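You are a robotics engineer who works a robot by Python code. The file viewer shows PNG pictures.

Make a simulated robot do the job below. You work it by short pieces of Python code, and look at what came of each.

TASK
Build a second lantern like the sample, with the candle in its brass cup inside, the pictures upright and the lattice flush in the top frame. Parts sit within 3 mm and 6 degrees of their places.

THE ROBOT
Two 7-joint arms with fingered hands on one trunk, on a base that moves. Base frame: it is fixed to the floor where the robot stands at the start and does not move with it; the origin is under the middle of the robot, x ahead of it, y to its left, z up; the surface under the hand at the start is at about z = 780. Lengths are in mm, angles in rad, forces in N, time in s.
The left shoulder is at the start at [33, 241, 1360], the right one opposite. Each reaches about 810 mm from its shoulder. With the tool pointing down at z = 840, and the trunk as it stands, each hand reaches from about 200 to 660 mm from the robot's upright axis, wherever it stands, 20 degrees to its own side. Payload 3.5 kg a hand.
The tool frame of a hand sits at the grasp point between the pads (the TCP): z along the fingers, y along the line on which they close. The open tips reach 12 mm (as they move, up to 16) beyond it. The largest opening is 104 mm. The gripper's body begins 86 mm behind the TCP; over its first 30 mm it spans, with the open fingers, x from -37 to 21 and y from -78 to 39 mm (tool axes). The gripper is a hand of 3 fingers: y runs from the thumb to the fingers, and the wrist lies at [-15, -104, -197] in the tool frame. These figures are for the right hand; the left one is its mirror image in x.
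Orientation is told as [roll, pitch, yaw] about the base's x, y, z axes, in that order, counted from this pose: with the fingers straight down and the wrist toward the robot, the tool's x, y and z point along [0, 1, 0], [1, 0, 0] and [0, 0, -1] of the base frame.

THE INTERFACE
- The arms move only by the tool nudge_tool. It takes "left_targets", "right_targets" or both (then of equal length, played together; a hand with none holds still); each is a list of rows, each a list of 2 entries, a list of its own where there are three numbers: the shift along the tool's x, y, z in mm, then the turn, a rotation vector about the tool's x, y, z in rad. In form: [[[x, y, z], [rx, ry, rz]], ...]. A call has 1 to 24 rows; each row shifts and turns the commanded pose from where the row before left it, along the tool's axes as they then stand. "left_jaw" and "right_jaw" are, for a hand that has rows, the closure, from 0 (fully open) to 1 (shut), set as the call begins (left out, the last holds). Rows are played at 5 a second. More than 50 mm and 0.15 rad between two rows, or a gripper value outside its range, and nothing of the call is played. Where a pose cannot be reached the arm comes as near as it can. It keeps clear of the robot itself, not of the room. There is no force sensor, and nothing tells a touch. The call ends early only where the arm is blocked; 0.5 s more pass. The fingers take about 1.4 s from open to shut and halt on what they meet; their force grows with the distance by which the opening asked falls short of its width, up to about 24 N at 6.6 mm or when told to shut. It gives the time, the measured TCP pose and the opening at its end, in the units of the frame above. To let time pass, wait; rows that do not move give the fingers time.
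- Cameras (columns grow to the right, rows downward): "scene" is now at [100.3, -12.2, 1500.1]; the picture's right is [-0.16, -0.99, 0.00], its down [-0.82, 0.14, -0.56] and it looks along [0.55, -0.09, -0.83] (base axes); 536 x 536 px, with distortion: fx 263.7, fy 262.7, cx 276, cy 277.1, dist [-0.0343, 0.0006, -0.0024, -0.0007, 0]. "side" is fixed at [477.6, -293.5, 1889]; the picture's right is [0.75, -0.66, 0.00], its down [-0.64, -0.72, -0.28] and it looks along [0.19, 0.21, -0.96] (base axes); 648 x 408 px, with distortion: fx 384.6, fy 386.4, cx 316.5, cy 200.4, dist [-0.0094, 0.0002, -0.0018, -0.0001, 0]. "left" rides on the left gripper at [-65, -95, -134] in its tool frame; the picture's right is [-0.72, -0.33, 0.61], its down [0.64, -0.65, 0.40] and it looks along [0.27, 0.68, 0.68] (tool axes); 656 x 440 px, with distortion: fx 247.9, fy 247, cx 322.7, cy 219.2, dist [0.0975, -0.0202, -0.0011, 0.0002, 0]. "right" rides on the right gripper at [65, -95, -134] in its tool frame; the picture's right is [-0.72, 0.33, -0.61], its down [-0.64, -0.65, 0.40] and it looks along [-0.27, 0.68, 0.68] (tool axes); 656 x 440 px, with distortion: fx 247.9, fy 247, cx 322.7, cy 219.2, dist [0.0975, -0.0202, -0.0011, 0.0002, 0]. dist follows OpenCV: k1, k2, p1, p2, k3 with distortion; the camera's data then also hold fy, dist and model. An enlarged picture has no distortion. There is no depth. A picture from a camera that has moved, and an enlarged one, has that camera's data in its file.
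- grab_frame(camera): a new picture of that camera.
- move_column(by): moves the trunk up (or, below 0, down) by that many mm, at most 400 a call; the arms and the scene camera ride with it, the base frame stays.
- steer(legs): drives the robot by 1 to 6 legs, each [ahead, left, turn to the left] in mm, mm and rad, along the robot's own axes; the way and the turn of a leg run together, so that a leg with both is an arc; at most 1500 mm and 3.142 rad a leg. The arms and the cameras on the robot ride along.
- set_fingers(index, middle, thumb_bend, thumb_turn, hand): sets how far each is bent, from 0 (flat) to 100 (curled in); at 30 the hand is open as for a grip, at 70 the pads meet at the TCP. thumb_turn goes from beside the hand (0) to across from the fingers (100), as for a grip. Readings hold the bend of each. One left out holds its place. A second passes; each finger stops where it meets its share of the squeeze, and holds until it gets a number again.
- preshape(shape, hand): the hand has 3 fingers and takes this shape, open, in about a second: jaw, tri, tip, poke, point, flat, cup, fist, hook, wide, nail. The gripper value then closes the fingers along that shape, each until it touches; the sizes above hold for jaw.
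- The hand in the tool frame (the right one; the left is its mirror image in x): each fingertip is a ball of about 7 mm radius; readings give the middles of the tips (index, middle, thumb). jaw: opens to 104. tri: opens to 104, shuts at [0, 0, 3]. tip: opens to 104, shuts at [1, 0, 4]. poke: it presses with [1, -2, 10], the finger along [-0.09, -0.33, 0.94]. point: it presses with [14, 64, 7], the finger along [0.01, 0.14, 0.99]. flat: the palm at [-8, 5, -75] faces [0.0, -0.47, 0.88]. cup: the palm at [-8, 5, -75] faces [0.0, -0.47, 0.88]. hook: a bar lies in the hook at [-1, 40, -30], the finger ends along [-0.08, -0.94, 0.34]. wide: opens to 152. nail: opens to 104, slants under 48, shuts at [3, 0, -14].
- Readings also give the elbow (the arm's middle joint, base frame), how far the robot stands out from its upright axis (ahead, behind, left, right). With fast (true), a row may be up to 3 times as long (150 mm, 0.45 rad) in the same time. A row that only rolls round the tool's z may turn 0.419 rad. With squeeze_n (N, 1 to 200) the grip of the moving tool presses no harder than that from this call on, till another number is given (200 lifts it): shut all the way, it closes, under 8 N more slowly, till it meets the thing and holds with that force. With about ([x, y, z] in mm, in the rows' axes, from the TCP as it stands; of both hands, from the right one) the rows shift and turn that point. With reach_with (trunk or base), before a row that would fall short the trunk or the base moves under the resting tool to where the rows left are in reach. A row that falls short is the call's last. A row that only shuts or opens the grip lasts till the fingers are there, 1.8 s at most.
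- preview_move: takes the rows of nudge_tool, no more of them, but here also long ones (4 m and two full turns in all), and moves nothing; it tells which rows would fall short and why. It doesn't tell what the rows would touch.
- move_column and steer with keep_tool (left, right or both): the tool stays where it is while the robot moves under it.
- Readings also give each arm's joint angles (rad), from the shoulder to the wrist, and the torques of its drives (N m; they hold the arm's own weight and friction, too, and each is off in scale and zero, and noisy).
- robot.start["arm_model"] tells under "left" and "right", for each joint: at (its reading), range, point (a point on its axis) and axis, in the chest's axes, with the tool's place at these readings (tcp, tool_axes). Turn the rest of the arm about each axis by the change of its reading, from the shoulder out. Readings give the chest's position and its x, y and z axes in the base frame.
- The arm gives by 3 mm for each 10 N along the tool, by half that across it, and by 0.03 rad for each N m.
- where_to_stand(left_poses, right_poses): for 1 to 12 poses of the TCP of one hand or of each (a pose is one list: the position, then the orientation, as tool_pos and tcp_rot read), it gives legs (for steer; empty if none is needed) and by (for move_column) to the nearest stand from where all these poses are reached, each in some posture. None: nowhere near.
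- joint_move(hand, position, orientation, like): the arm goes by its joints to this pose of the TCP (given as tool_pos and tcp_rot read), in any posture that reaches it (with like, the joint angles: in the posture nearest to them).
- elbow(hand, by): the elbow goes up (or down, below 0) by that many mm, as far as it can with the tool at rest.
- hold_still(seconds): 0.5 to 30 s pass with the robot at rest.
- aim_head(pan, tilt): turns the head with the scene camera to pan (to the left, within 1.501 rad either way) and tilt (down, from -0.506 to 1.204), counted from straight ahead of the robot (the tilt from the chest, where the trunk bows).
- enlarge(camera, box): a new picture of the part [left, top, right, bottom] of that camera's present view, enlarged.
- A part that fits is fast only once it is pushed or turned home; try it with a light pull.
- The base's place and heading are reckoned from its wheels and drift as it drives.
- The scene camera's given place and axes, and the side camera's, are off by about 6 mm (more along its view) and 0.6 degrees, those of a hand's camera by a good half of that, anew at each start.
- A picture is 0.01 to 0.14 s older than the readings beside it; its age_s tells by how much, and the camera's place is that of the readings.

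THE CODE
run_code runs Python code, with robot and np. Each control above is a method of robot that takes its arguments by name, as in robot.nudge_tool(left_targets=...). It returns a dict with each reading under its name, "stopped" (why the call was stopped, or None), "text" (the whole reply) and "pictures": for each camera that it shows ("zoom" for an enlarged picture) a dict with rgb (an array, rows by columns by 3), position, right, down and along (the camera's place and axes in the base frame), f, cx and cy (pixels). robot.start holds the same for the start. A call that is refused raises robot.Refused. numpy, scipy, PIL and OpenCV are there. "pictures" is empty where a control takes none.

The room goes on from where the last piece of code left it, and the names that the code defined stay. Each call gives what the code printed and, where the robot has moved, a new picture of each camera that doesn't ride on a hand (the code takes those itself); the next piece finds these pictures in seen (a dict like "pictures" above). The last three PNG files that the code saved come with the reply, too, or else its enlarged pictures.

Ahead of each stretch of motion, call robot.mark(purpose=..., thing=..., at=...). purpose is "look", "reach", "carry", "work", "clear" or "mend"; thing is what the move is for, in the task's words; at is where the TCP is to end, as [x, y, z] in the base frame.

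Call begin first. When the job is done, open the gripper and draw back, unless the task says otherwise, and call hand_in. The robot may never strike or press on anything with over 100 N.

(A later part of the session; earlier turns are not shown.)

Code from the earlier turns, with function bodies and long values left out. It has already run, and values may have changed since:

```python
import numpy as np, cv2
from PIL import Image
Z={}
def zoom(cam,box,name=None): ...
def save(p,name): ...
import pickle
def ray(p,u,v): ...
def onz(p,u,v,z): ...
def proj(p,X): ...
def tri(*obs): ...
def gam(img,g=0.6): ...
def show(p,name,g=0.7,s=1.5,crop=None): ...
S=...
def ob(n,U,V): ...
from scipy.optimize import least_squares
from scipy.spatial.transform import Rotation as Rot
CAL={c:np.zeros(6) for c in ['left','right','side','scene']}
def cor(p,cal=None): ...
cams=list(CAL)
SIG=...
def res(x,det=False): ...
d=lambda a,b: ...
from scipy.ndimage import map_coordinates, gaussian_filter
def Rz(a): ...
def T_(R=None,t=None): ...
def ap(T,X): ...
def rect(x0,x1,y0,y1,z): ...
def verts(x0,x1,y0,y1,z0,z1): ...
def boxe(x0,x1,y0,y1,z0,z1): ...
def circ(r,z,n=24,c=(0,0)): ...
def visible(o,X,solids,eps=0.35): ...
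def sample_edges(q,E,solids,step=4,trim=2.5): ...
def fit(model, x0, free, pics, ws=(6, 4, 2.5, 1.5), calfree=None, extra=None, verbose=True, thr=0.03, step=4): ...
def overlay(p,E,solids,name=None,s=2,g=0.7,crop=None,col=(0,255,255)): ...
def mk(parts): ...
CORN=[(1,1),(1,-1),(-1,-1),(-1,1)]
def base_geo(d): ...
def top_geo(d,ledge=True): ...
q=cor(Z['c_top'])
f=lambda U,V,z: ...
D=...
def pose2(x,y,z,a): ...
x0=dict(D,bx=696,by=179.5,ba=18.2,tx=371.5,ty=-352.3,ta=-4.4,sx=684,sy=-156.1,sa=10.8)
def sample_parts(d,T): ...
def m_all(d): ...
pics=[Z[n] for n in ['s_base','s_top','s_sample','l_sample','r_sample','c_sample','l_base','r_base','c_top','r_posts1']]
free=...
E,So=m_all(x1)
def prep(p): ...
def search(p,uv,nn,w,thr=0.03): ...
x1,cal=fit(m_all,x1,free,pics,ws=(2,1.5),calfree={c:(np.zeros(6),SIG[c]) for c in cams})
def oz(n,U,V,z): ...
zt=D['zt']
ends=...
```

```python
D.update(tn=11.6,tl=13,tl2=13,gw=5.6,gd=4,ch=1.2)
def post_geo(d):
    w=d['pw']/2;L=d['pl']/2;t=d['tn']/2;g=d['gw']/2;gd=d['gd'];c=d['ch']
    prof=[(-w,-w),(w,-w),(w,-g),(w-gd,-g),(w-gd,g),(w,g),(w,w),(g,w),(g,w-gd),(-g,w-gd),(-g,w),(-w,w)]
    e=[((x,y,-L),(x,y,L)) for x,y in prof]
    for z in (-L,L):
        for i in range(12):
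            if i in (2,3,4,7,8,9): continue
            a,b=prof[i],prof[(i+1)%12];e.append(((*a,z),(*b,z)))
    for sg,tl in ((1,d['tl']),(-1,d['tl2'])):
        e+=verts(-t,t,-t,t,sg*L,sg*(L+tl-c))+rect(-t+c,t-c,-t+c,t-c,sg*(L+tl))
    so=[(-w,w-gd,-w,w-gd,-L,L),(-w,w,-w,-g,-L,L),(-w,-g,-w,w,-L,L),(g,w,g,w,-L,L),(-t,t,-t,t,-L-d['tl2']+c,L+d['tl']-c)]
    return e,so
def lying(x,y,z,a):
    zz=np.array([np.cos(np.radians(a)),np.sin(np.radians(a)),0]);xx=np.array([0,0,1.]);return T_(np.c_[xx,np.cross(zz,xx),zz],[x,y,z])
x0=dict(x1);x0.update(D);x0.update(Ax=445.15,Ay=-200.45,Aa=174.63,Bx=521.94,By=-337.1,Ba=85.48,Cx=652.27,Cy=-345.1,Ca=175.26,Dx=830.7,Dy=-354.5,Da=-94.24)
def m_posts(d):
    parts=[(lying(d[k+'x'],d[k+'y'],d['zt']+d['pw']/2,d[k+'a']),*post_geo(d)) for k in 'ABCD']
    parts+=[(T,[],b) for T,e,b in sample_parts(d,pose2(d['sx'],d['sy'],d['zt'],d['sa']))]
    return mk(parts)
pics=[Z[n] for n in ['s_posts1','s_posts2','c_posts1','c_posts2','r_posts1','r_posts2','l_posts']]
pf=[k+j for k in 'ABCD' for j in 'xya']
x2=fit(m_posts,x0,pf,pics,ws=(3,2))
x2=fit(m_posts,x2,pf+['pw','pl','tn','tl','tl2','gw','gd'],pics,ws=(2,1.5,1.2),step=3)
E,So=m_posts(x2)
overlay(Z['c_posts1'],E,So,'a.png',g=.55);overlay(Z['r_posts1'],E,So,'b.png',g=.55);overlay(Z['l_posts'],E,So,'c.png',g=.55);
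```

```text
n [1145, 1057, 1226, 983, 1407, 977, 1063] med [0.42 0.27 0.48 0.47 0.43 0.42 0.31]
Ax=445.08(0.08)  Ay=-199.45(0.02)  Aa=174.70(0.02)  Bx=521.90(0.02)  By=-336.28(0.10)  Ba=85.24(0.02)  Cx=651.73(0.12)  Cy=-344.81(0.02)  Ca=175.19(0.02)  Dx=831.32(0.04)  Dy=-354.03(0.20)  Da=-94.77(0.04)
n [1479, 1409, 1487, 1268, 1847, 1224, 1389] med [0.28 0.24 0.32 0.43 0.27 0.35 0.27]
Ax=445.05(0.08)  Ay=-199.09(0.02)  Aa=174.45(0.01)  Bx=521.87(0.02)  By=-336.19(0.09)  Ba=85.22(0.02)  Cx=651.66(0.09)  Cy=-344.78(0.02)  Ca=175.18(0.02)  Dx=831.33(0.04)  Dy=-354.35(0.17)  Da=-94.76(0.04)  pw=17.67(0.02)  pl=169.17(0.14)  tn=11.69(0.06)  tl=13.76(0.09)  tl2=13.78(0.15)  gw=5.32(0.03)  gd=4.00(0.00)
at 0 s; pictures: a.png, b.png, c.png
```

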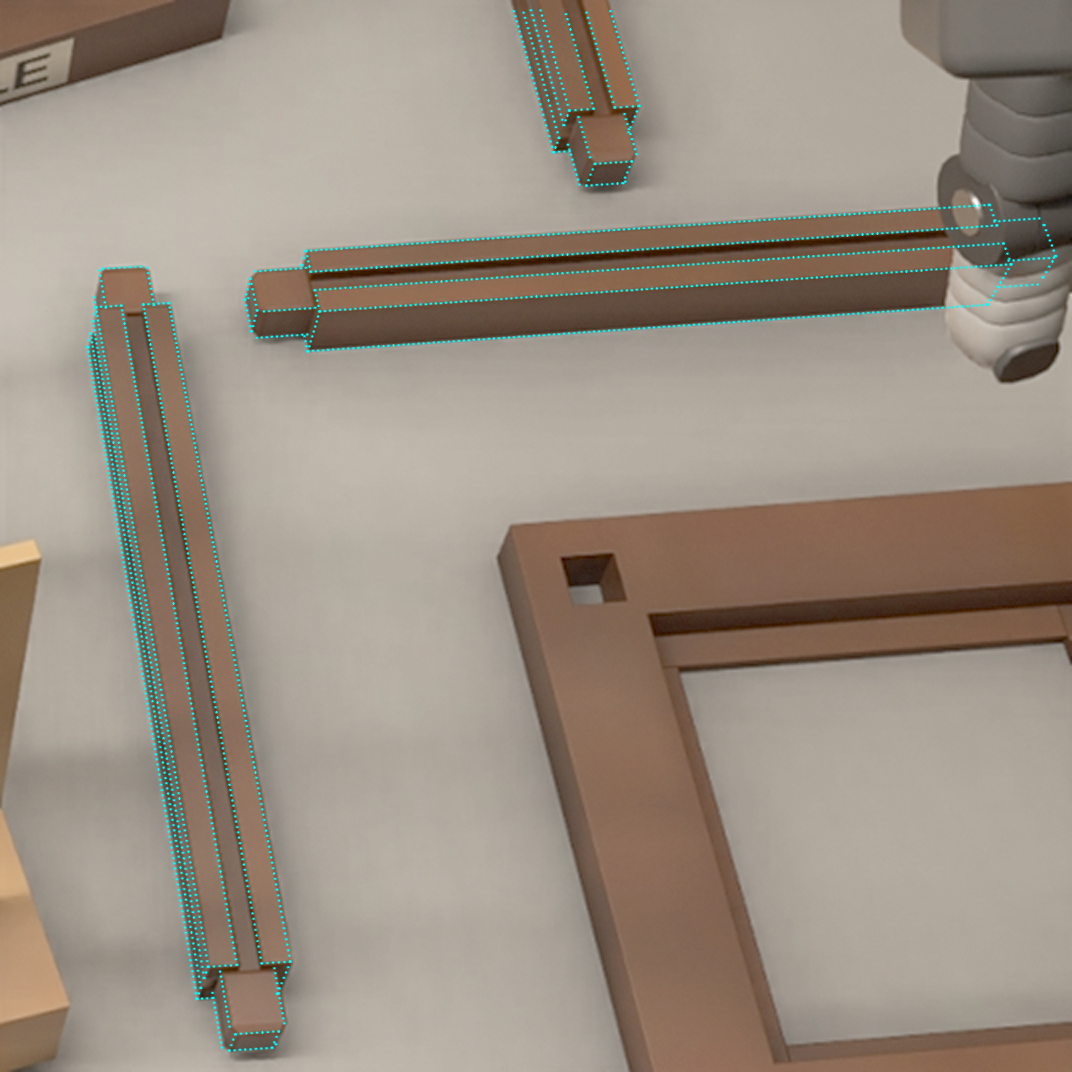

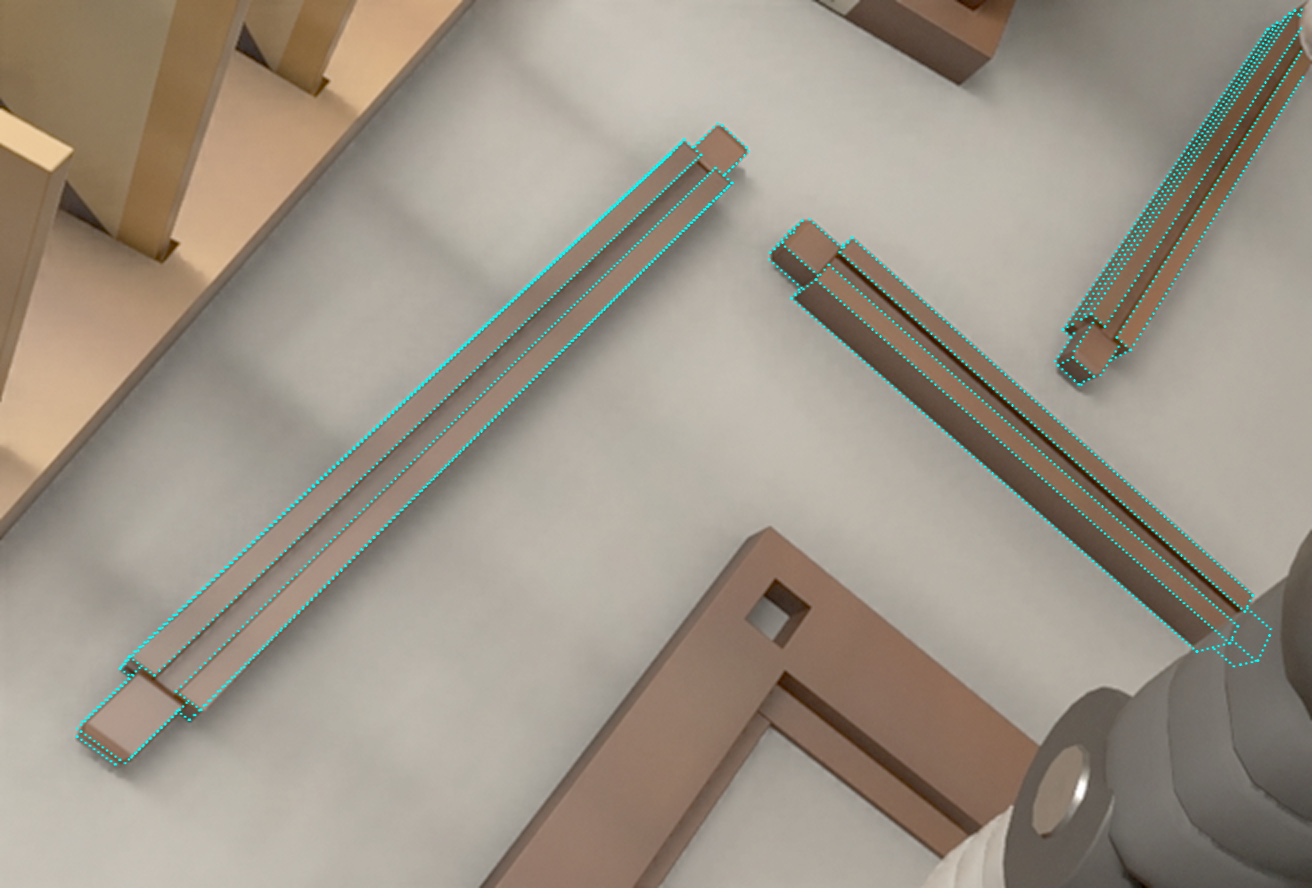

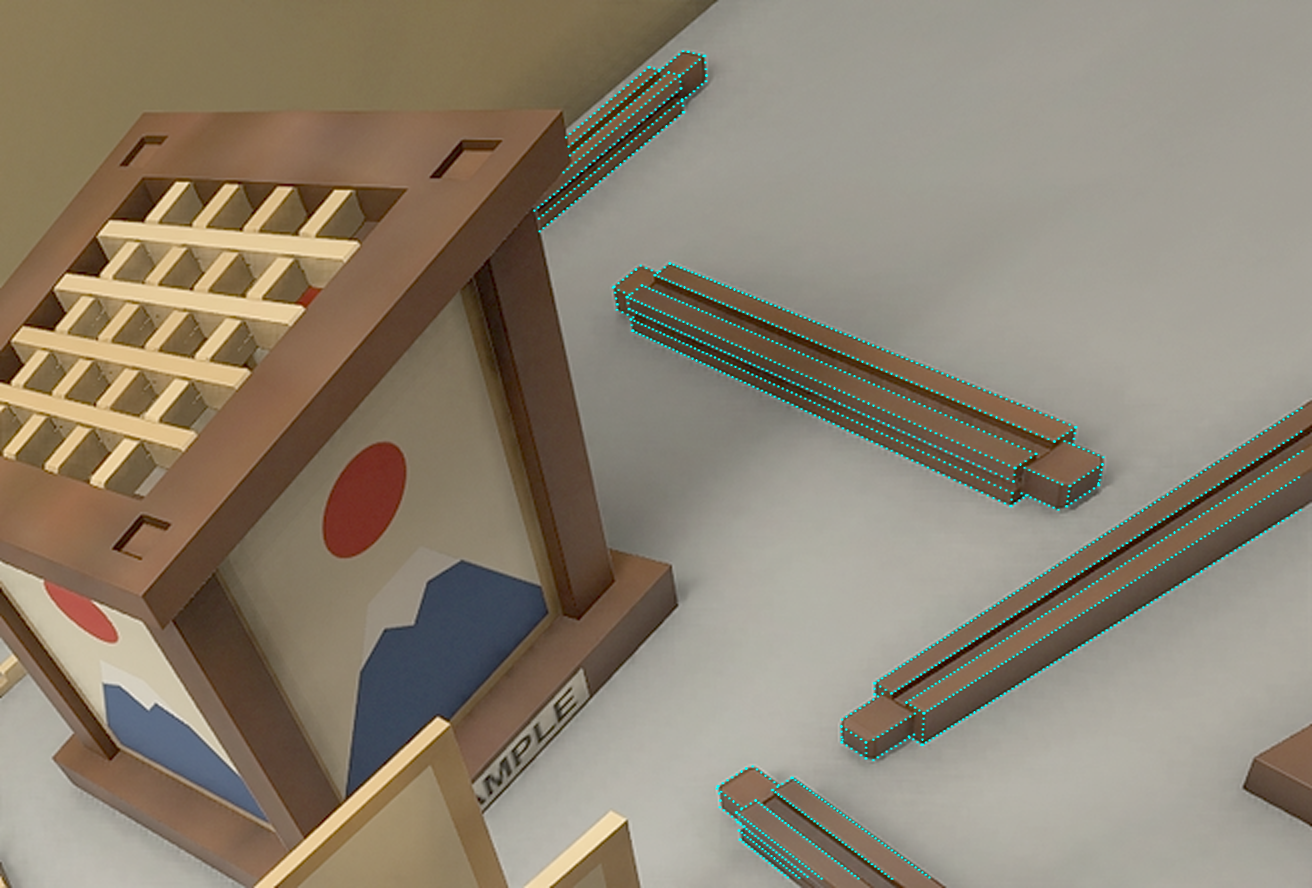

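```python
D.update({k:x2[k] for k in ['pw','pl','tn','tl','tl2','gw']})
W=dict(x2)
zoom('side',[240,62,348,130],'s_b1');zoom('side',[295,110,403,178],'s_b2');zoom('side',[165,185,273,253],'s_b3');zoom('side',[260,150,368,218],'s_b4')
for n in ['s_b1','s_b2','s_b3','s_b4']: Z[n]['cam']='side';S[n]=1
zb=zt+11
BE={'u1':[('s_bars',243,139),('s_bars',362,66)],'u2':[('s_rack',174,282),('s_rack',433,143)],'u3':[('s_sample',333,164),('r_sample',430,275)],'u4':[('c_base',559,204),('s_sample',791,146)],
'd1':[('s_base',42,112),('s_base',192,71)],'d2':[('s_base',514,89),('s_base',641,170)],'d3':[('s_base',69,263),('s_base',155,384)],'d4':[('s_rack',101,93),('l_bars',562,261)]}
for k,(a,b) in BE.items():
    A=oz(*a,zb);B=oz(*b,zb);an=np.degrees(np.arctan2(*(B-A)[[1,0]]));print(k,A,B,(A+B)/2,np.linalg.norm(A-B),an)
    W[k+'x'],W[k+'y']=((A+B)/2)[:2];W[k+'a']=an
D.update(bl=106,bwid=5.9,bh=11.5,pitch=21.2,nw=6.6)
W.update(D)
def bar_geo(d,up):
    # origin at the middle of the underside, x along
    l=d['bl']/2;w=d['bwid']/2;h=d['bh'];n=d['nw']/2
    cs=(np.arange(4)-1.5)*d['pitch'];xs=np.r_[-l,np.c_[cs-n,cs+n].ravel(),l].reshape(-1,2)
    zf,zn=(0,h) if up else (h,0)
    e=rect(-l,l,-w,w,zf)+verts(-l,l,-w,w,0,h);so=[(-l,l,-w,w,*sorted((zf,h/2)))]
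    for a,b in xs:
        e+=rect(a,b,-w,w,zn);so.append((a,b,-w,w,0,h))
    for c in cs:
        e+=verts(c-n,c+n,-w,w,h/2,zn)+[((c-n,s*w,h/2),(c+n,s*w,h/2)) for s in (-1,1)]
    return e,so
BARS=list(BE)
def m_bars(d):
    parts=[(pose2(d[k+'x'],d[k+'y'],d['zt'],d[k+'a']),*bar_geo(d,k[0]=='u')) for k in BARS]
    parts+=[(T,[],b) for T,e,b in sample_parts(d,pose2(d['sx'],d['sy'],d['zt'],d['sa']))]
    return mk(parts)
pics=[Z[n] for n in ['s_b1','s_b2','s_b3','s_b4','s_base','s_left','l_bars','c_bars','l_base','r_base','l_sample','r_sample','c_base']]
bf=[k+j for k in BARS for j in 'xya']
W=fit(m_bars,W,bf,pics,ws=(3,2),step=3)
W=fit(m_bars,W,bf+['bl','bwid','bh','pitch','nw'],pics,ws=(2,1.5,1.2),step=2)
E,So=m_bars(W)
overlay(Z['l_bars'],E,So,'a.png',col=(255,0,0));overlay(Z['r_base'],E,So,'b.png',col=(255,0,0));overlay(Z['s_b2'],E,So,'c.png',col=(255,0,0));
```

```text
u1 [777.59 353.05 794.14] [884.44 341.59 794.14] [831.02 347.32 794.14] 107.46326115114705 -6.121591647195804
u2 [344.64  91.49 794.14] [447.76  69.27 794.14] [396.2   80.38 794.14] 105.48196214998188 -12.159630343797817
u3 [698.33   4.61 794.14] [801.97 -16.2  794.14] [750.15  -5.8  794.14] 105.7073170430991 -11.350207005145599
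u4 [839.84  -2.86 794.14] [ 836.37 -109.11  794.14] [838.11 -55.98 794.14] 106.30565805601366 -91.8705999574299
d1 [592.96 363.51 794.14] [689.08 319.41 794.14] [641.02 341.46 794.14] 105.75887598461455 -24.647704138602133
d2 [845.62 160.7  794.14] [869.49  57.46 794.14] [857.55 109.08 794.14] 105.95995337686902 -76.98434371348189
d3 [538.85 262.41 794.14] [528.84 156.96 794.14] [533.85 209.68 794.14] 105.9199345865283 -95.42199784431332
d4 [367.15 167.18 794.14] [464.58 128.15 794.14] [415.86 147.66 794.14] 104.95933535941927 -21.829882862241014
n [319, 483, 479, 426, 679, 463, 729, 574, 257, 344, 247, 214, 292] med [0.2  0.15 0.14 0.19 0.09 0.14 0.19 0.29 0.22 0.21 0.27 0.18 0.34]
u1x=830.91(0.15)  u1y=348.20(0.05)  u1a=-6.32(0.09)  u2x=395.69(0.07)  u2y=80.39(0.02)  u2a=-12.21(0.03)  u3x=749.78(0.07)  u3y=-5.86(0.03)  u3a=-11.67(0.05)  u4x=837.07(0.03)  u4y=-55.74(0.10)  u4a=-90.06(0.05)  d1x=640.90(0.21)  d1y=341.83(0.11)  d1a=-24.12(0.12)  d2x=857.08(0.03)  d2y=109.67(0.09)  d2a=-78.11(0.05)  d3x=534.05(0.03)  d3y=210.17(0.18)  d3a=-95.64(0.05)  d4x=416.23(0.09)  d4y=148.73(0.04)  d4a=-20.69(0.03)
n [460, 707, 697, 631, 961, 674, 1080, 835, 358, 486, 320, 301, 392] med [0.15 0.13 0.13 0.16 0.09 0.16 0.16 0.26 0.2  0.18 0.27 0.19 0.32]
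u1x=831.18(0.11)  u1y=348.13(0.04)  u1a=-6.31(0.07)  u2x=395.26(0.04)  u2y=80.46(0.02)  u2a=-12.22(0.03)  u3x=749.96(0.06)  u3y=-5.92(0.02)  u3a=-11.63(0.04)  u4x=837.04(0.03)  u4y=-55.97(0.06)  u4a=-90.05(0.05)  d1x=640.67(0.16)  d1y=341.85(0.09)  d1a=-24.13(0.10)  d2x=857.00(0.03)  d2y=109.75(0.08)  d2a=-78.14(0.04)  d3x=534.08(0.03)  d3y=210.67(0.17)  d3a=-95.66(0.04)  d4x=416.12(0.06)  d4y=148.72(0.03)  d4a=-20.69(0.03)  bl=106.40(0.09)  bwid=5.91(0.02)  bh=11.65(0.04)  pitch=21.86(0.03)  nw=6.67(0.06)
at 0 s; pictures: a.png, b.png, c.png
```

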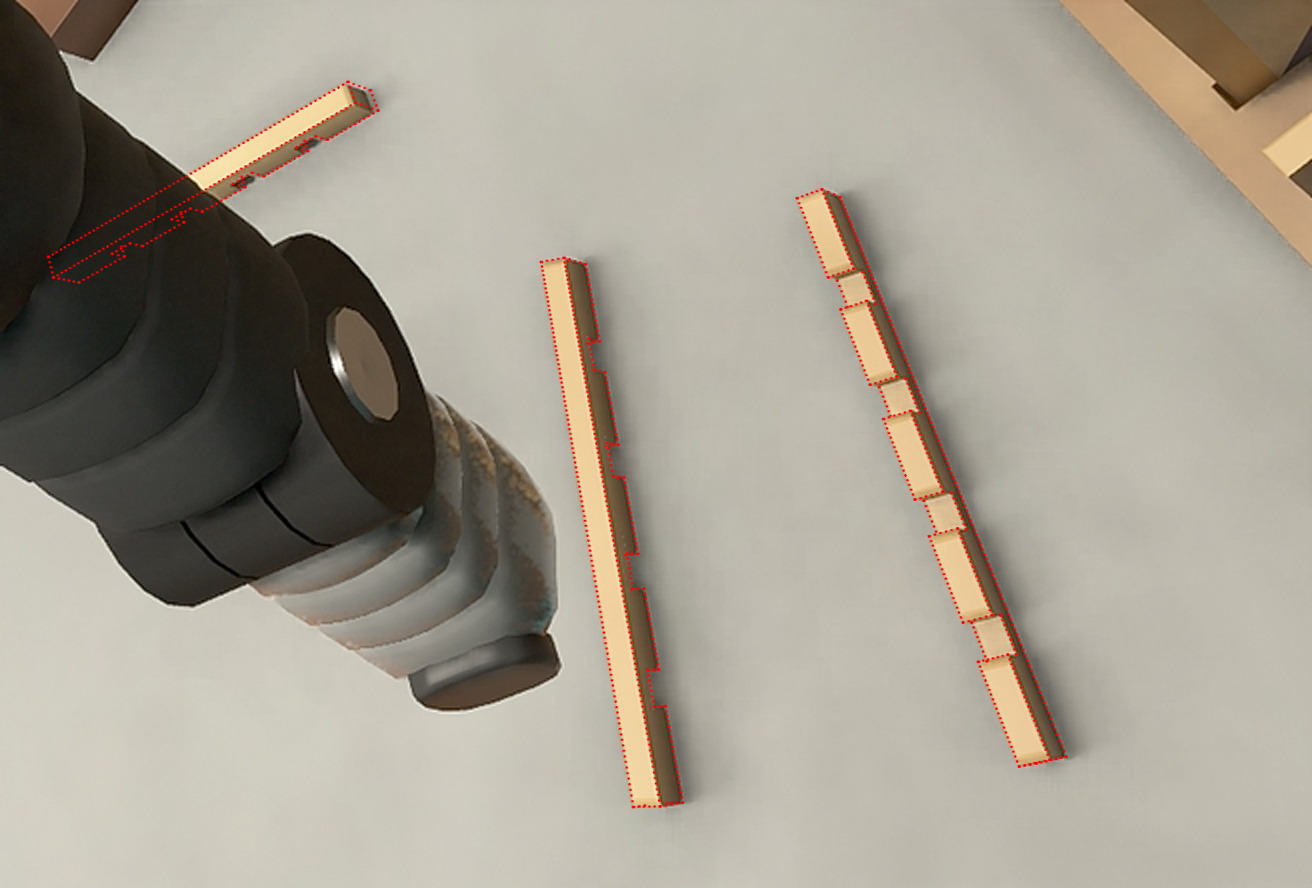

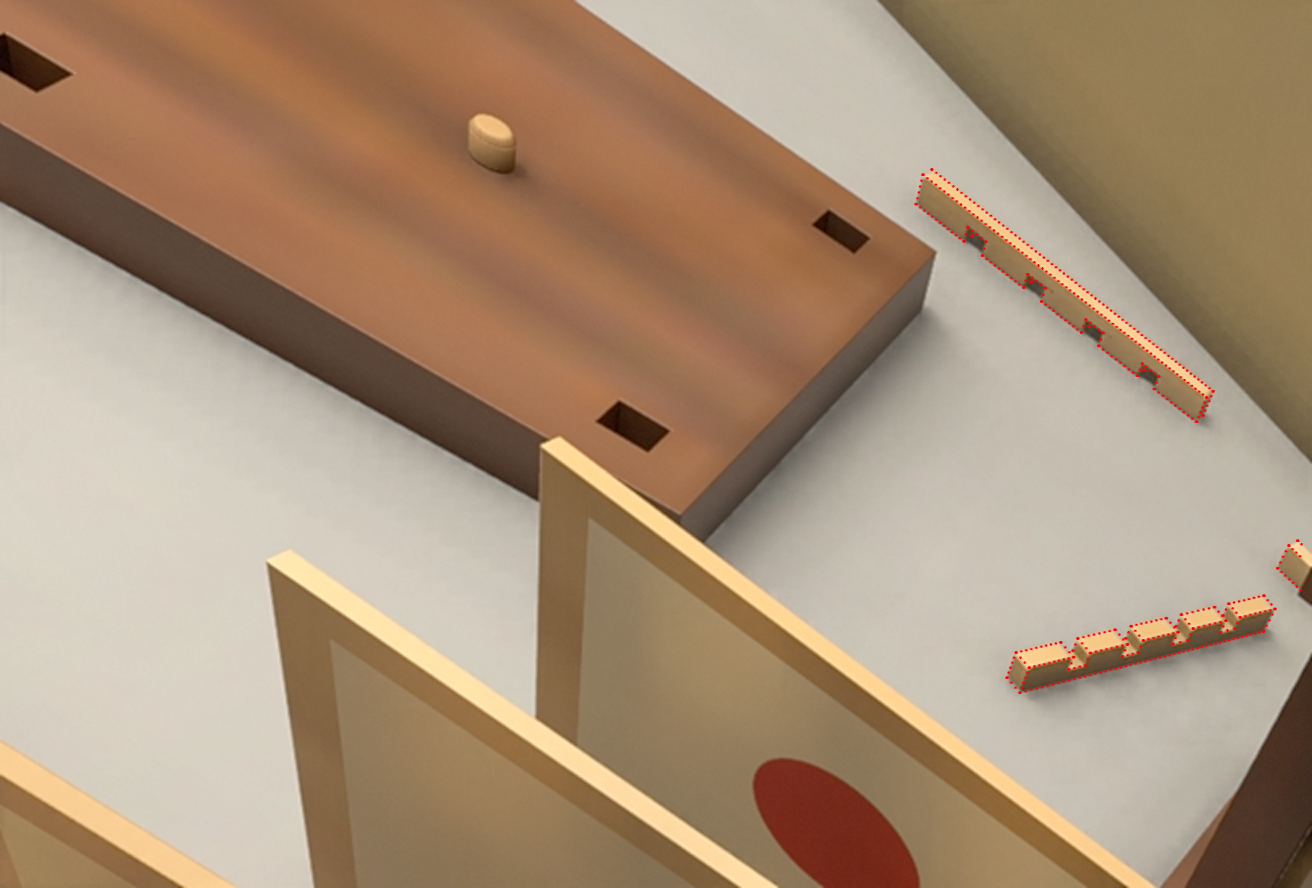

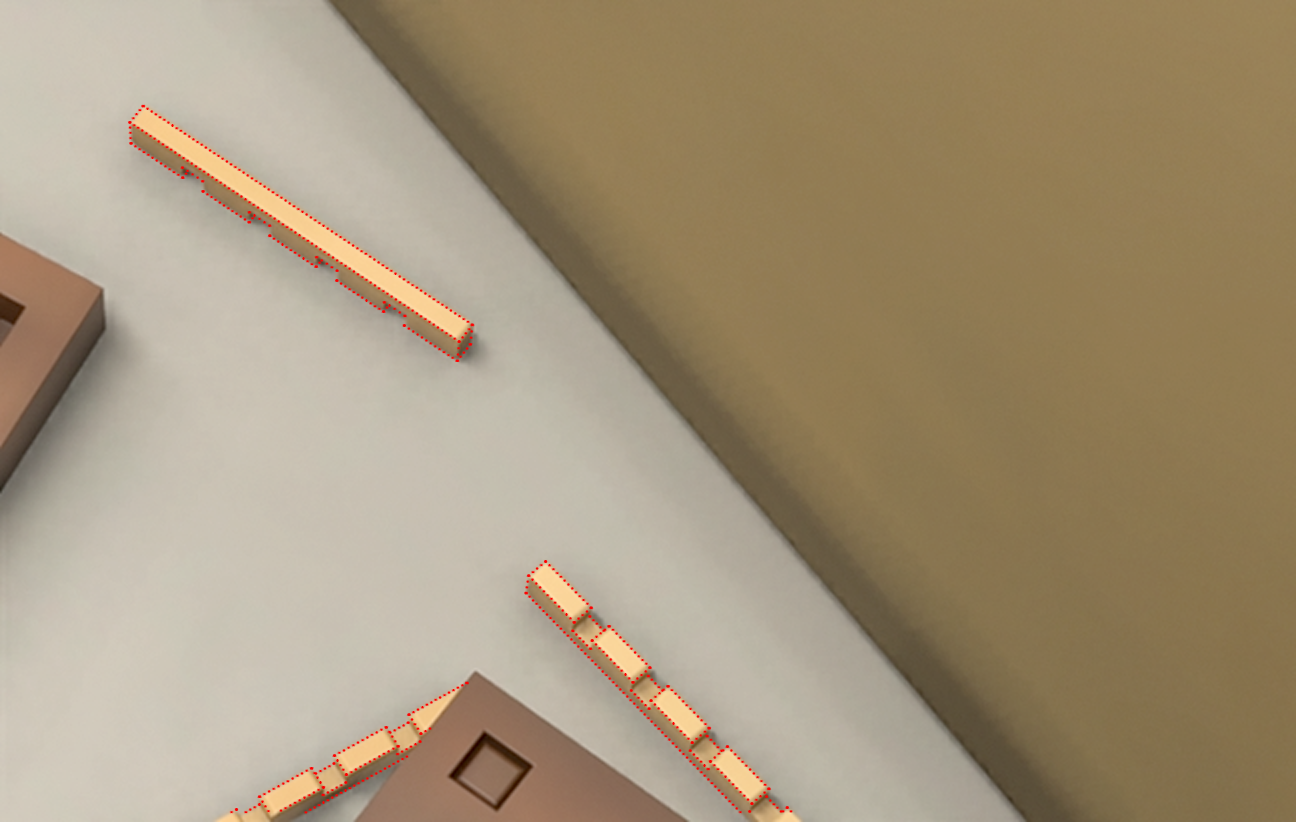

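```python
D.update({k:W[k] for k in ['bl','bwid','bh','pitch','nw']})
def zz(cam,box,n):
    p=zoom(cam,box,n);p['cam']=cam;S[n]=1;return p
zz('left',[385,150,645,370],'l_rack');zz('right',[0,55,220,315],'r_rack');zz('side',[165,150,273,218],'s_candle');zz('left',[350,185,460,259],'l_cup')
TOP={'P4':[('s_rack',615,77),('s_rack',877,324)],'P3':[('s_rack',503,189),('s_rack',763,441)],'P2':[('s_rack',387,304),('s_rack',647,563)],'P1':[('s_rack',298,392),('s_rack',559,654)]}
BOT={'P4':('s_rack',925,378),'P3':('s_rack',826,481),'P2':('s_rack',727,586),'P1':('s_rack',625,693)}
D.update(nW=116.5,nH=168,nT=4,rz=811.3)
W.update(D)
for k,(a,b) in TOP.items():
    A=oz(*a,956.5);B=oz(*b,956.5);C=oz(*BOT[k],811.3);print(k,A,B,C,np.linalg.norm(A-B))
    m=(A+B)/2;W[k+'x'],W[k+'y'],W[k+'z']=m;W[k+'a']=np.degrees(np.arctan2(*(A-B)[[1,0]]))-90
    n=Rz(np.radians(W[k+'a']))[:,0];W[k+'t']=np.degrees((B-C)@n/145);W[k+'r']=0
def panel_geo(d):
    # origin at the middle of the top edge, x normal, y along the width, z up
    b=(-d['nT']/2,d['nT']/2,-d['nW']/2,d['nW']/2,-d['nH'],0)
    return boxe(*b),[b]
def panelT(d,k): return T_(Rot.from_euler('xyz',[d[k+'r'],d[k+'t'],d[k+'a']],degrees=True).as_matrix(),[d[k+'x'],d[k+'y'],d[k+'z']])
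PAN=['P1','P2','P3','P4']
W.update(kx=446,ky=-70.5,ka=5,kl=198,kw=140)
def m_pan(d):
    parts=[(panelT(d,k),*panel_geo(d)) for k in PAN]
    b=(-d['kl']/2,d['kl']/2,-d['kw']/2,d['kw']/2,d['zt'],d['rz'])
    parts.append((pose2(d['kx'],d['ky'],0,d['ka']),boxe(*b),[b]))
    return mk(parts)
K=[oz('s_rack',*uv,811.3) for uv in [(722,93),(994,351),(599,768),(323,492)]];print(np.array(K))
W['kx'],W['ky']=np.mean(K,0)[:2];W['kl']=np.linalg.norm(K[1]-K[2]);W['kw']=np.linalg.norm(K[0]-K[1]);W['ka']=np.degrees(np.arctan2(*(K[1]-K[2])[[1,0]]))
pics=[Z[n] for n in ['s_rack','c_rack','l_rack','r_rack','r_base','l_base','r_sample']]
nf=[k+j for k in PAN for j in 'xyzatr']+['kx','ky','ka','kl','kw','rz']
W=fit(m_pan,W,nf,pics,ws=(4,3,2))
W=fit(m_pan,W,nf+['nW','nT'],pics,ws=(2,1.5))
E,So=m_pan(W)
overlay(Z['l_rack'],E,So,'a.png',col=(255,0,0));overlay(Z['r_rack'],E,So,'b.png',col=(255,0,0));show(Z['s_candle'],'c.png',1.2,2)
```

```text
P4 [509.08  -6.34 956.5 ] [ 519.9  -122.47  956.5 ] [ 526.29 -122.06  811.3 ] 116.6333438060848
P3 [459.82 -11.09 956.5 ] [ 470.2  -126.67  956.5 ] [ 476.27 -126.39  811.3 ] 116.05287819376322
P2 [410.07 -15.64 956.5 ] [ 420.16 -131.54  956.5 ] [ 426.74 -131.17  811.3 ] 116.33477185188411
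P1 [372.67 -19.02 956.5 ] [ 383.23 -134.8   956.5 ] [ 376.95 -135.69  811.3 ] 116.26570085418837
[[ 539.11    7.48  811.3 ]
 [ 551.08 -131.23  811.3 ]
 [ 354.34 -149.3   811.3 ]
 [ 340.98  -10.36  811.3 ]]
n [793, 1077, 921, 951, 429, 362, 412] med [0.15 0.25 0.1  0.16 0.07 0.18 0.19]
P1x=377.91(0.04)  P1y=-76.49(0.09)  P1z=957.20(0.11)  P1a=5.26(0.04)  P1t=2.23(0.06)  P1r=0.05(0.07)  P2x=415.09(0.05)  P2y=-73.11(0.08)  P2z=957.24(0.11)  P2a=5.15(0.03)  P2t=-2.20(0.06)  P2r=-0.03(0.06)  P3x=464.66(0.05)  P3y=-68.67(0.07)  P3z=957.21(0.08)  P3a=5.20(0.04)  P3t=-2.30(0.07)  P3r=-0.03(0.05)  P4x=514.18(0.05)  P4y=-64.26(0.07)  P4z=957.23(0.07)  P4a=5.22(0.05)  P4t=-2.40(0.10)  P4r=0.00(0.06)  kx=445.95(0.05)  ky=-70.37(0.03)  ka=5.21(0.02)  kl=198.61(0.10)  kw=139.36(0.05)  rz=812.55(0.15)
n [793, 1079, 921, 940, 428, 361, 393] med [0.15 0.22 0.1  0.15 0.07 0.18 0.18]
P1x=377.91(0.04)  P1y=-76.54(0.09)  P1z=957.20(0.12)  P1a=5.25(0.04)  P1t=2.25(0.05)  P1r=0.05(0.06)  P2x=415.07(0.05)  P2y=-73.18(0.09)  P2z=957.28(0.12)  P2a=5.18(0.04)  P2t=-2.12(0.06)  P2r=0.05(0.07)  P3x=464.65(0.05)  P3y=-68.66(0.06)  P3z=957.22(0.08)  P3a=5.23(0.04)  P3t=-2.19(0.06)  P3r=0.03(0.04)  P4x=514.15(0.06)  P4y=-64.19(0.07)  P4z=957.25(0.07)  P4a=5.24(0.05)  P4t=-2.32(0.10)  P4r=0.05(0.06)  kx=445.95(0.05)  ky=-70.35(0.03)  ka=5.20(0.02)  kl=198.58(0.11)  kw=139.39(0.06)  rz=812.48(0.15)  nW=116.14(0.05)  nT=4.00(0.02)
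at 0 s; pictures: a.png, b.png, c.png
```

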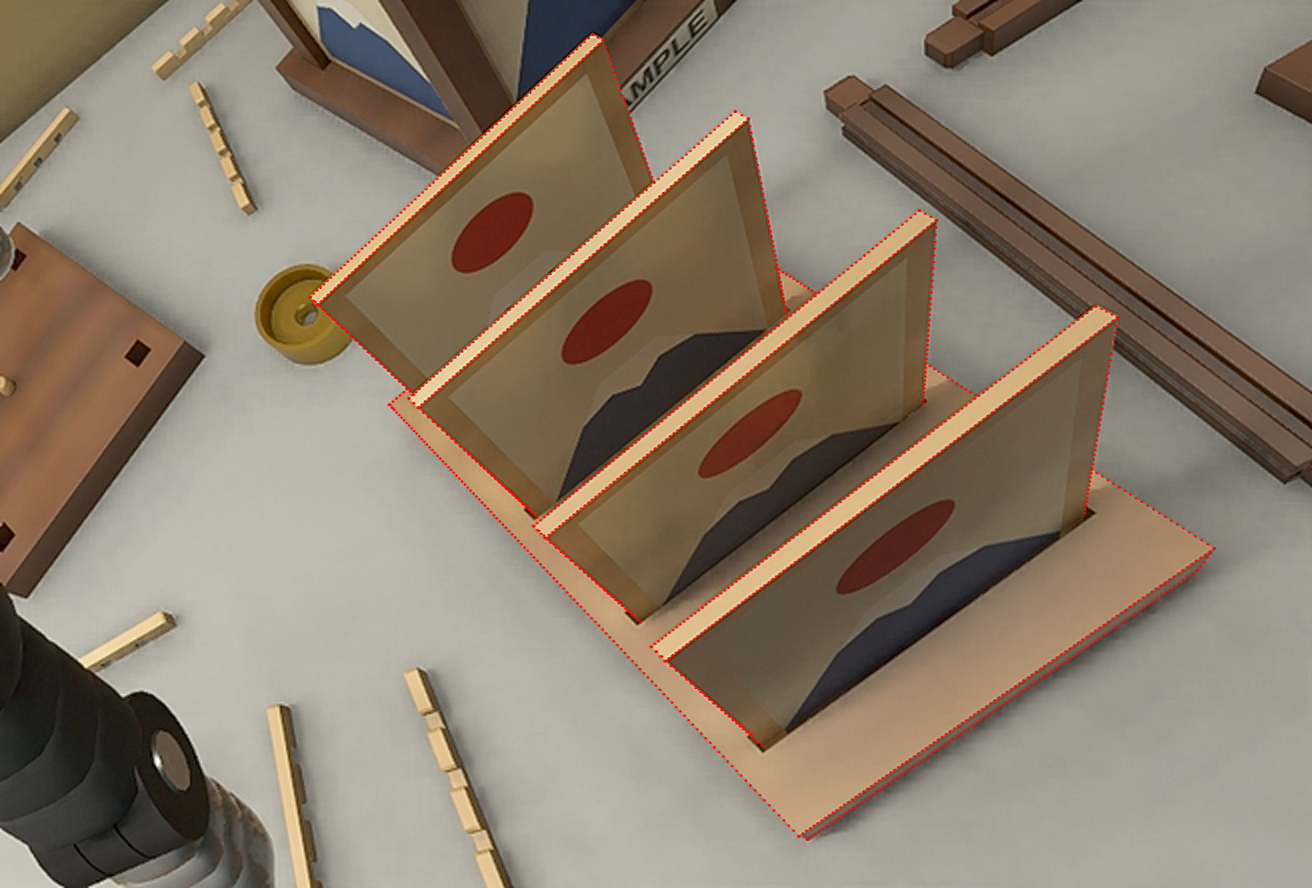

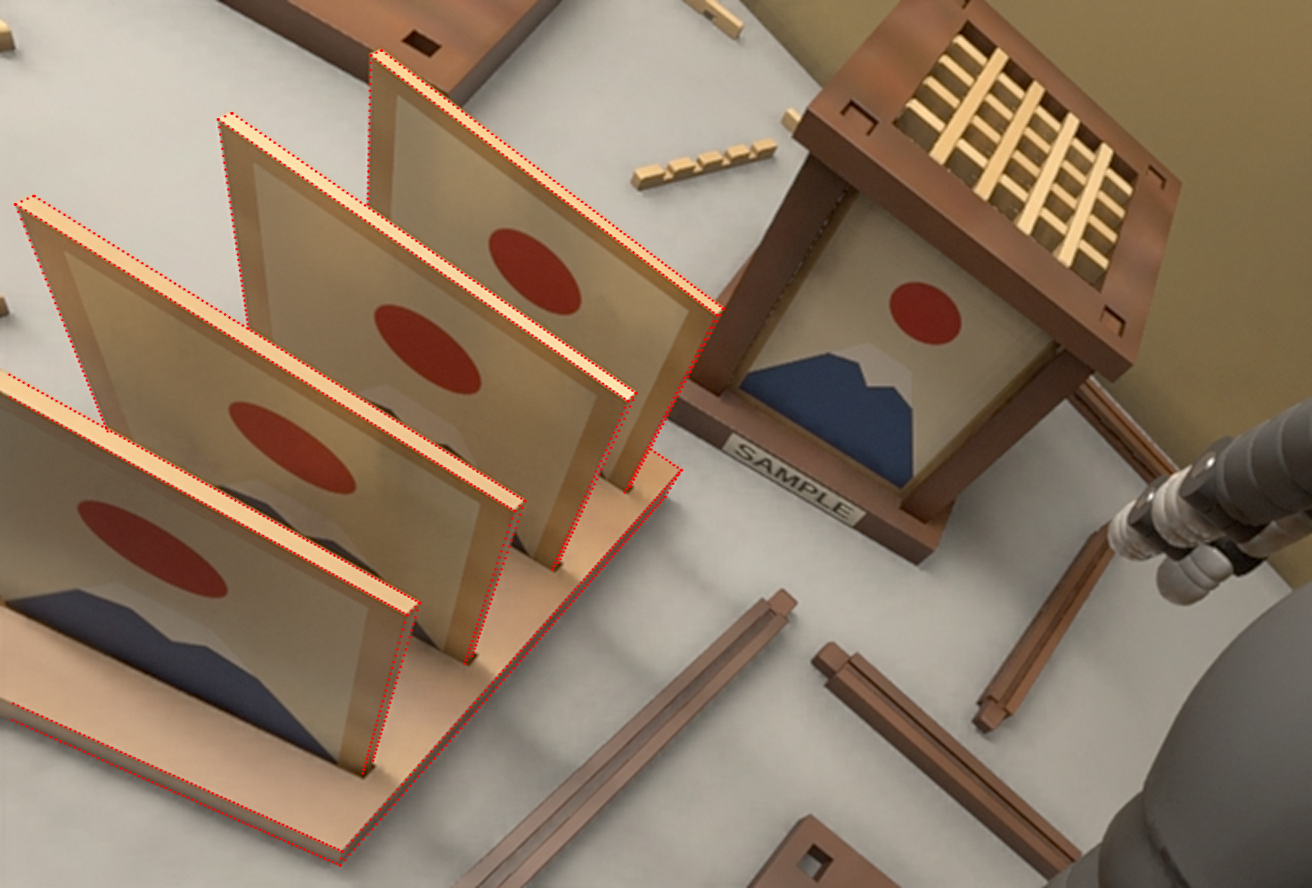

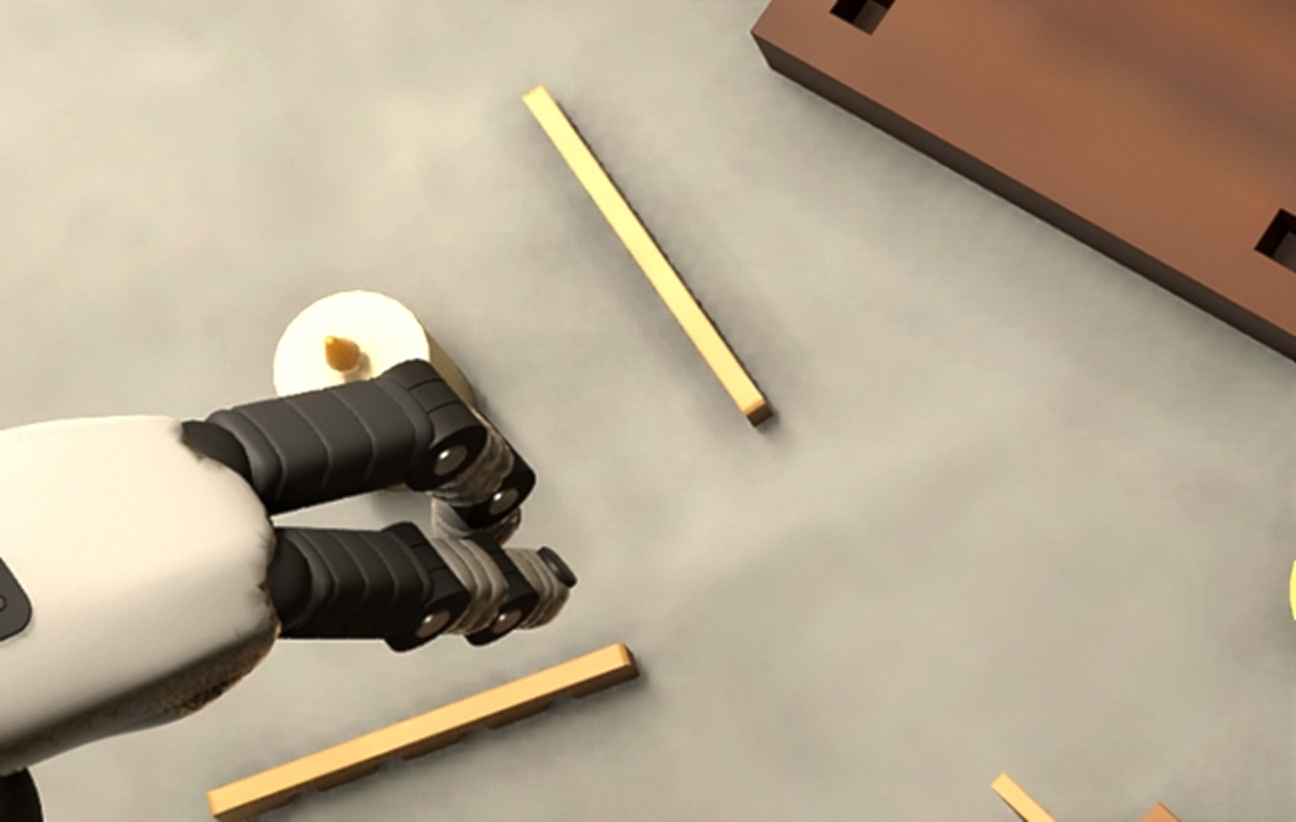

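```python
D.update({k:W[k] for k in ['nW','nT','rz']})
X,e=tri((cor(Z['s_sample']),*ob('s_sample',153,276)[1:]),(cor(Z['c_base']),*ob('c_base',569,700)[1:]));print(X,e)
W.update(cx=X[0],cy=X[1],cR=22,cr=19,cH=X[2]-zt,cf=8,chr=4.5,pgr=4,pgh=10.5)
def cup_geo(d): return circ(d['cR'],d['cH'],48)+circ(d['cr'],d['cH'],48)+circ(d['cR'],0,48)+circ(d['cr'],d['cf'],48)+circ(d['chr'],d['cf'],16),[]
def m_cup(d):
    return mk([(pose2(d['cx'],d['cy'],d['zt'],0),*cup_geo(d))])
zz('scene',[225,250,261,286],'c_cup')
pics=[Z[n] for n in ['s_b4','l_cup','c_cup']]
E,So=m_cup(W)
ims=[]
W=fit(m_cup,W,['cx','cy','cR','cr','cH','cf','chr'],pics,ws=(3,2,1.5))
E,So=m_cup(W)
overlay(Z['s_b4'],E,So,'a.png',col=(255,0,0),s=4,crop=(40,220,220,380));overlay(Z['l_cup'],E,So,'b.png',col=(255,0,0),s=4,crop=(140,150,360,350));overlay(Z['c_cup'],E,So,'c.png',col=(255,0,0));
```

```text
[615.45  14.02 802.21] [0.4256260138682553, 0.42562601386828053]
n [155, 79, 122] med [0.73 0.49 0.64]
cx=615.81(0.09)  cy=13.80(0.05)  cR=22.47(0.07)  cr=19.24(0.05)  cH=18.06(0.17)  cf=7.71(0.21)  chr=4.68(0.11)
at 0 s; pictures: a.png, b.png, c.png
```

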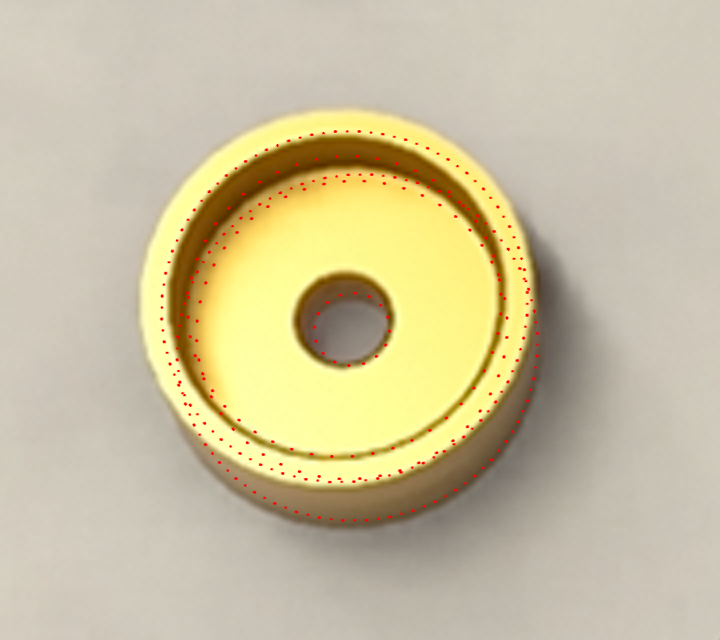

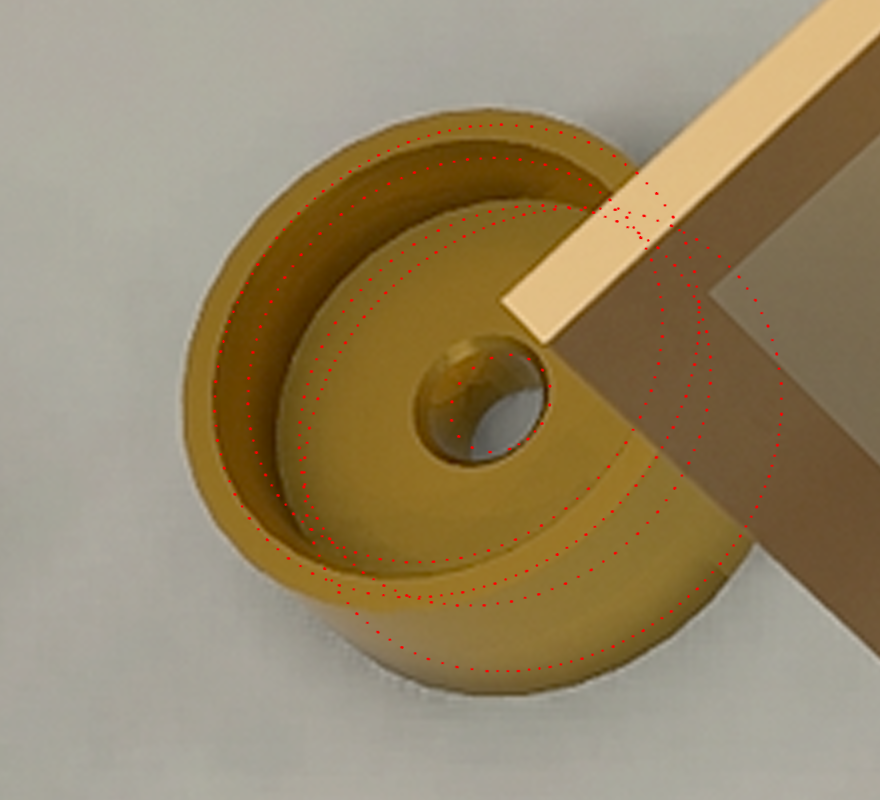

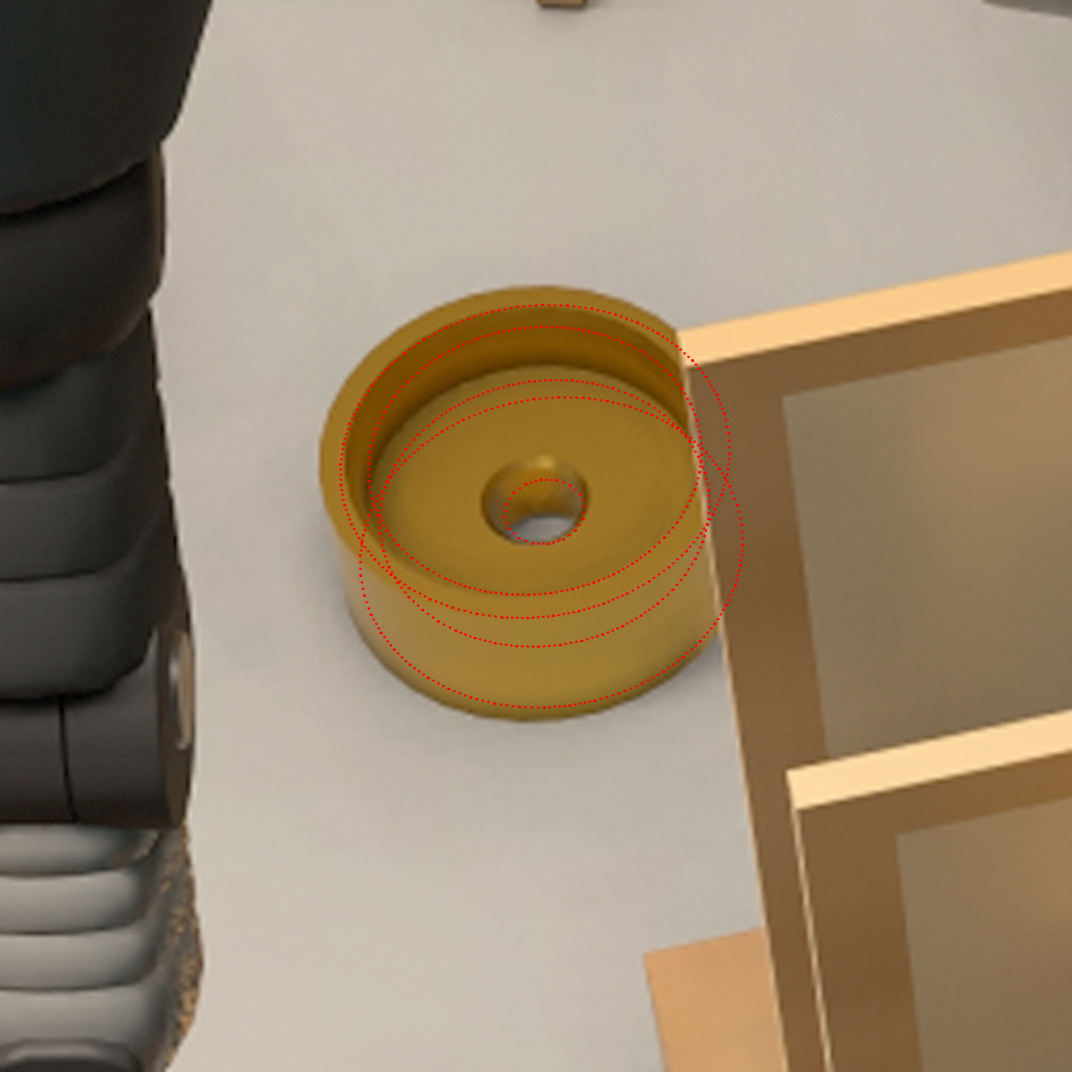

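```python
W.update(cx=615.6,cy=14.8,cR=23.6,cr=20.7,cH=21.5,cf=10,chr=6)
def cup_geo(d):
    so=[]
    r=d['cR']*0.99
    e=circ(d['cR'],d['cH'],48)+circ(d['cr'],d['cH'],48)+circ(d['chr'],d['cf'],16)
    return e,so
def m_cup(d):
    e,so=cup_geo(d);c=circ(d['cR'],0,48);f=circ(d['cr'],d['cf'],48)
    return mk([(pose2(d['cx'],d['cy'],d['zt'],0),e+c[20:32]+f[-6:]+f[:10],[])]+[(panelT(d,'P4'),[],panel_geo(d)[1])])
W=fit(m_cup,W,['cx','cy','cR','cr','cH','cf','chr'],pics,ws=(4,3,2,1.5))
E,So=m_cup(W)
overlay(Z['l_cup'],E,So,'b.png',col=(255,0,0),s=4,crop=(140,150,360,350));
p=zz('right',[62,0,112,34],'r_peg');
Tb=pose2(W['bx'],W['by'],zt,W['ba'])
E,So=mk([(Tb,circ(4.4,D['bt'])+circ(4.4,D['bt']+8.5)+circ(3.4,D['bt']+10),[])])
overlay(p,E,So,'c.png',col=(255,0,0))
q=cor(Z['s_candle'])
for z in (820,830,840,850):
    a=onz(q,137,184,z);b=onz(q,214,176,z);c=onz(q,176,145,z);print(z,(a+b)/2,np.linalg.norm(a-b))
D.update({k:W[k] for k in ['cR','cr','cH','cf','chr']})
pickle.dump((W,D,CAL),open('w0.pkl','wb'))
```

```text
n [137, 128, 231] med [0.3  0.21 0.24]
cx=615.33(0.06)  cy=14.65(0.03)  cR=23.89(0.04)  cr=20.86(0.03)  cH=20.69(0.10)  cf=10.61(0.14)  chr=6.44(0.06)
820 [461.78 223.73 820.  ] 37.65201274126578
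830 [461.95 218.88 830.  ] 37.29961963995433
840 [462.12 214.04 840.  ] 36.94722653864299
850 [462.29 209.19 850.  ] 36.5948334373315
at 0 s; pictures: b.png, c.png
```

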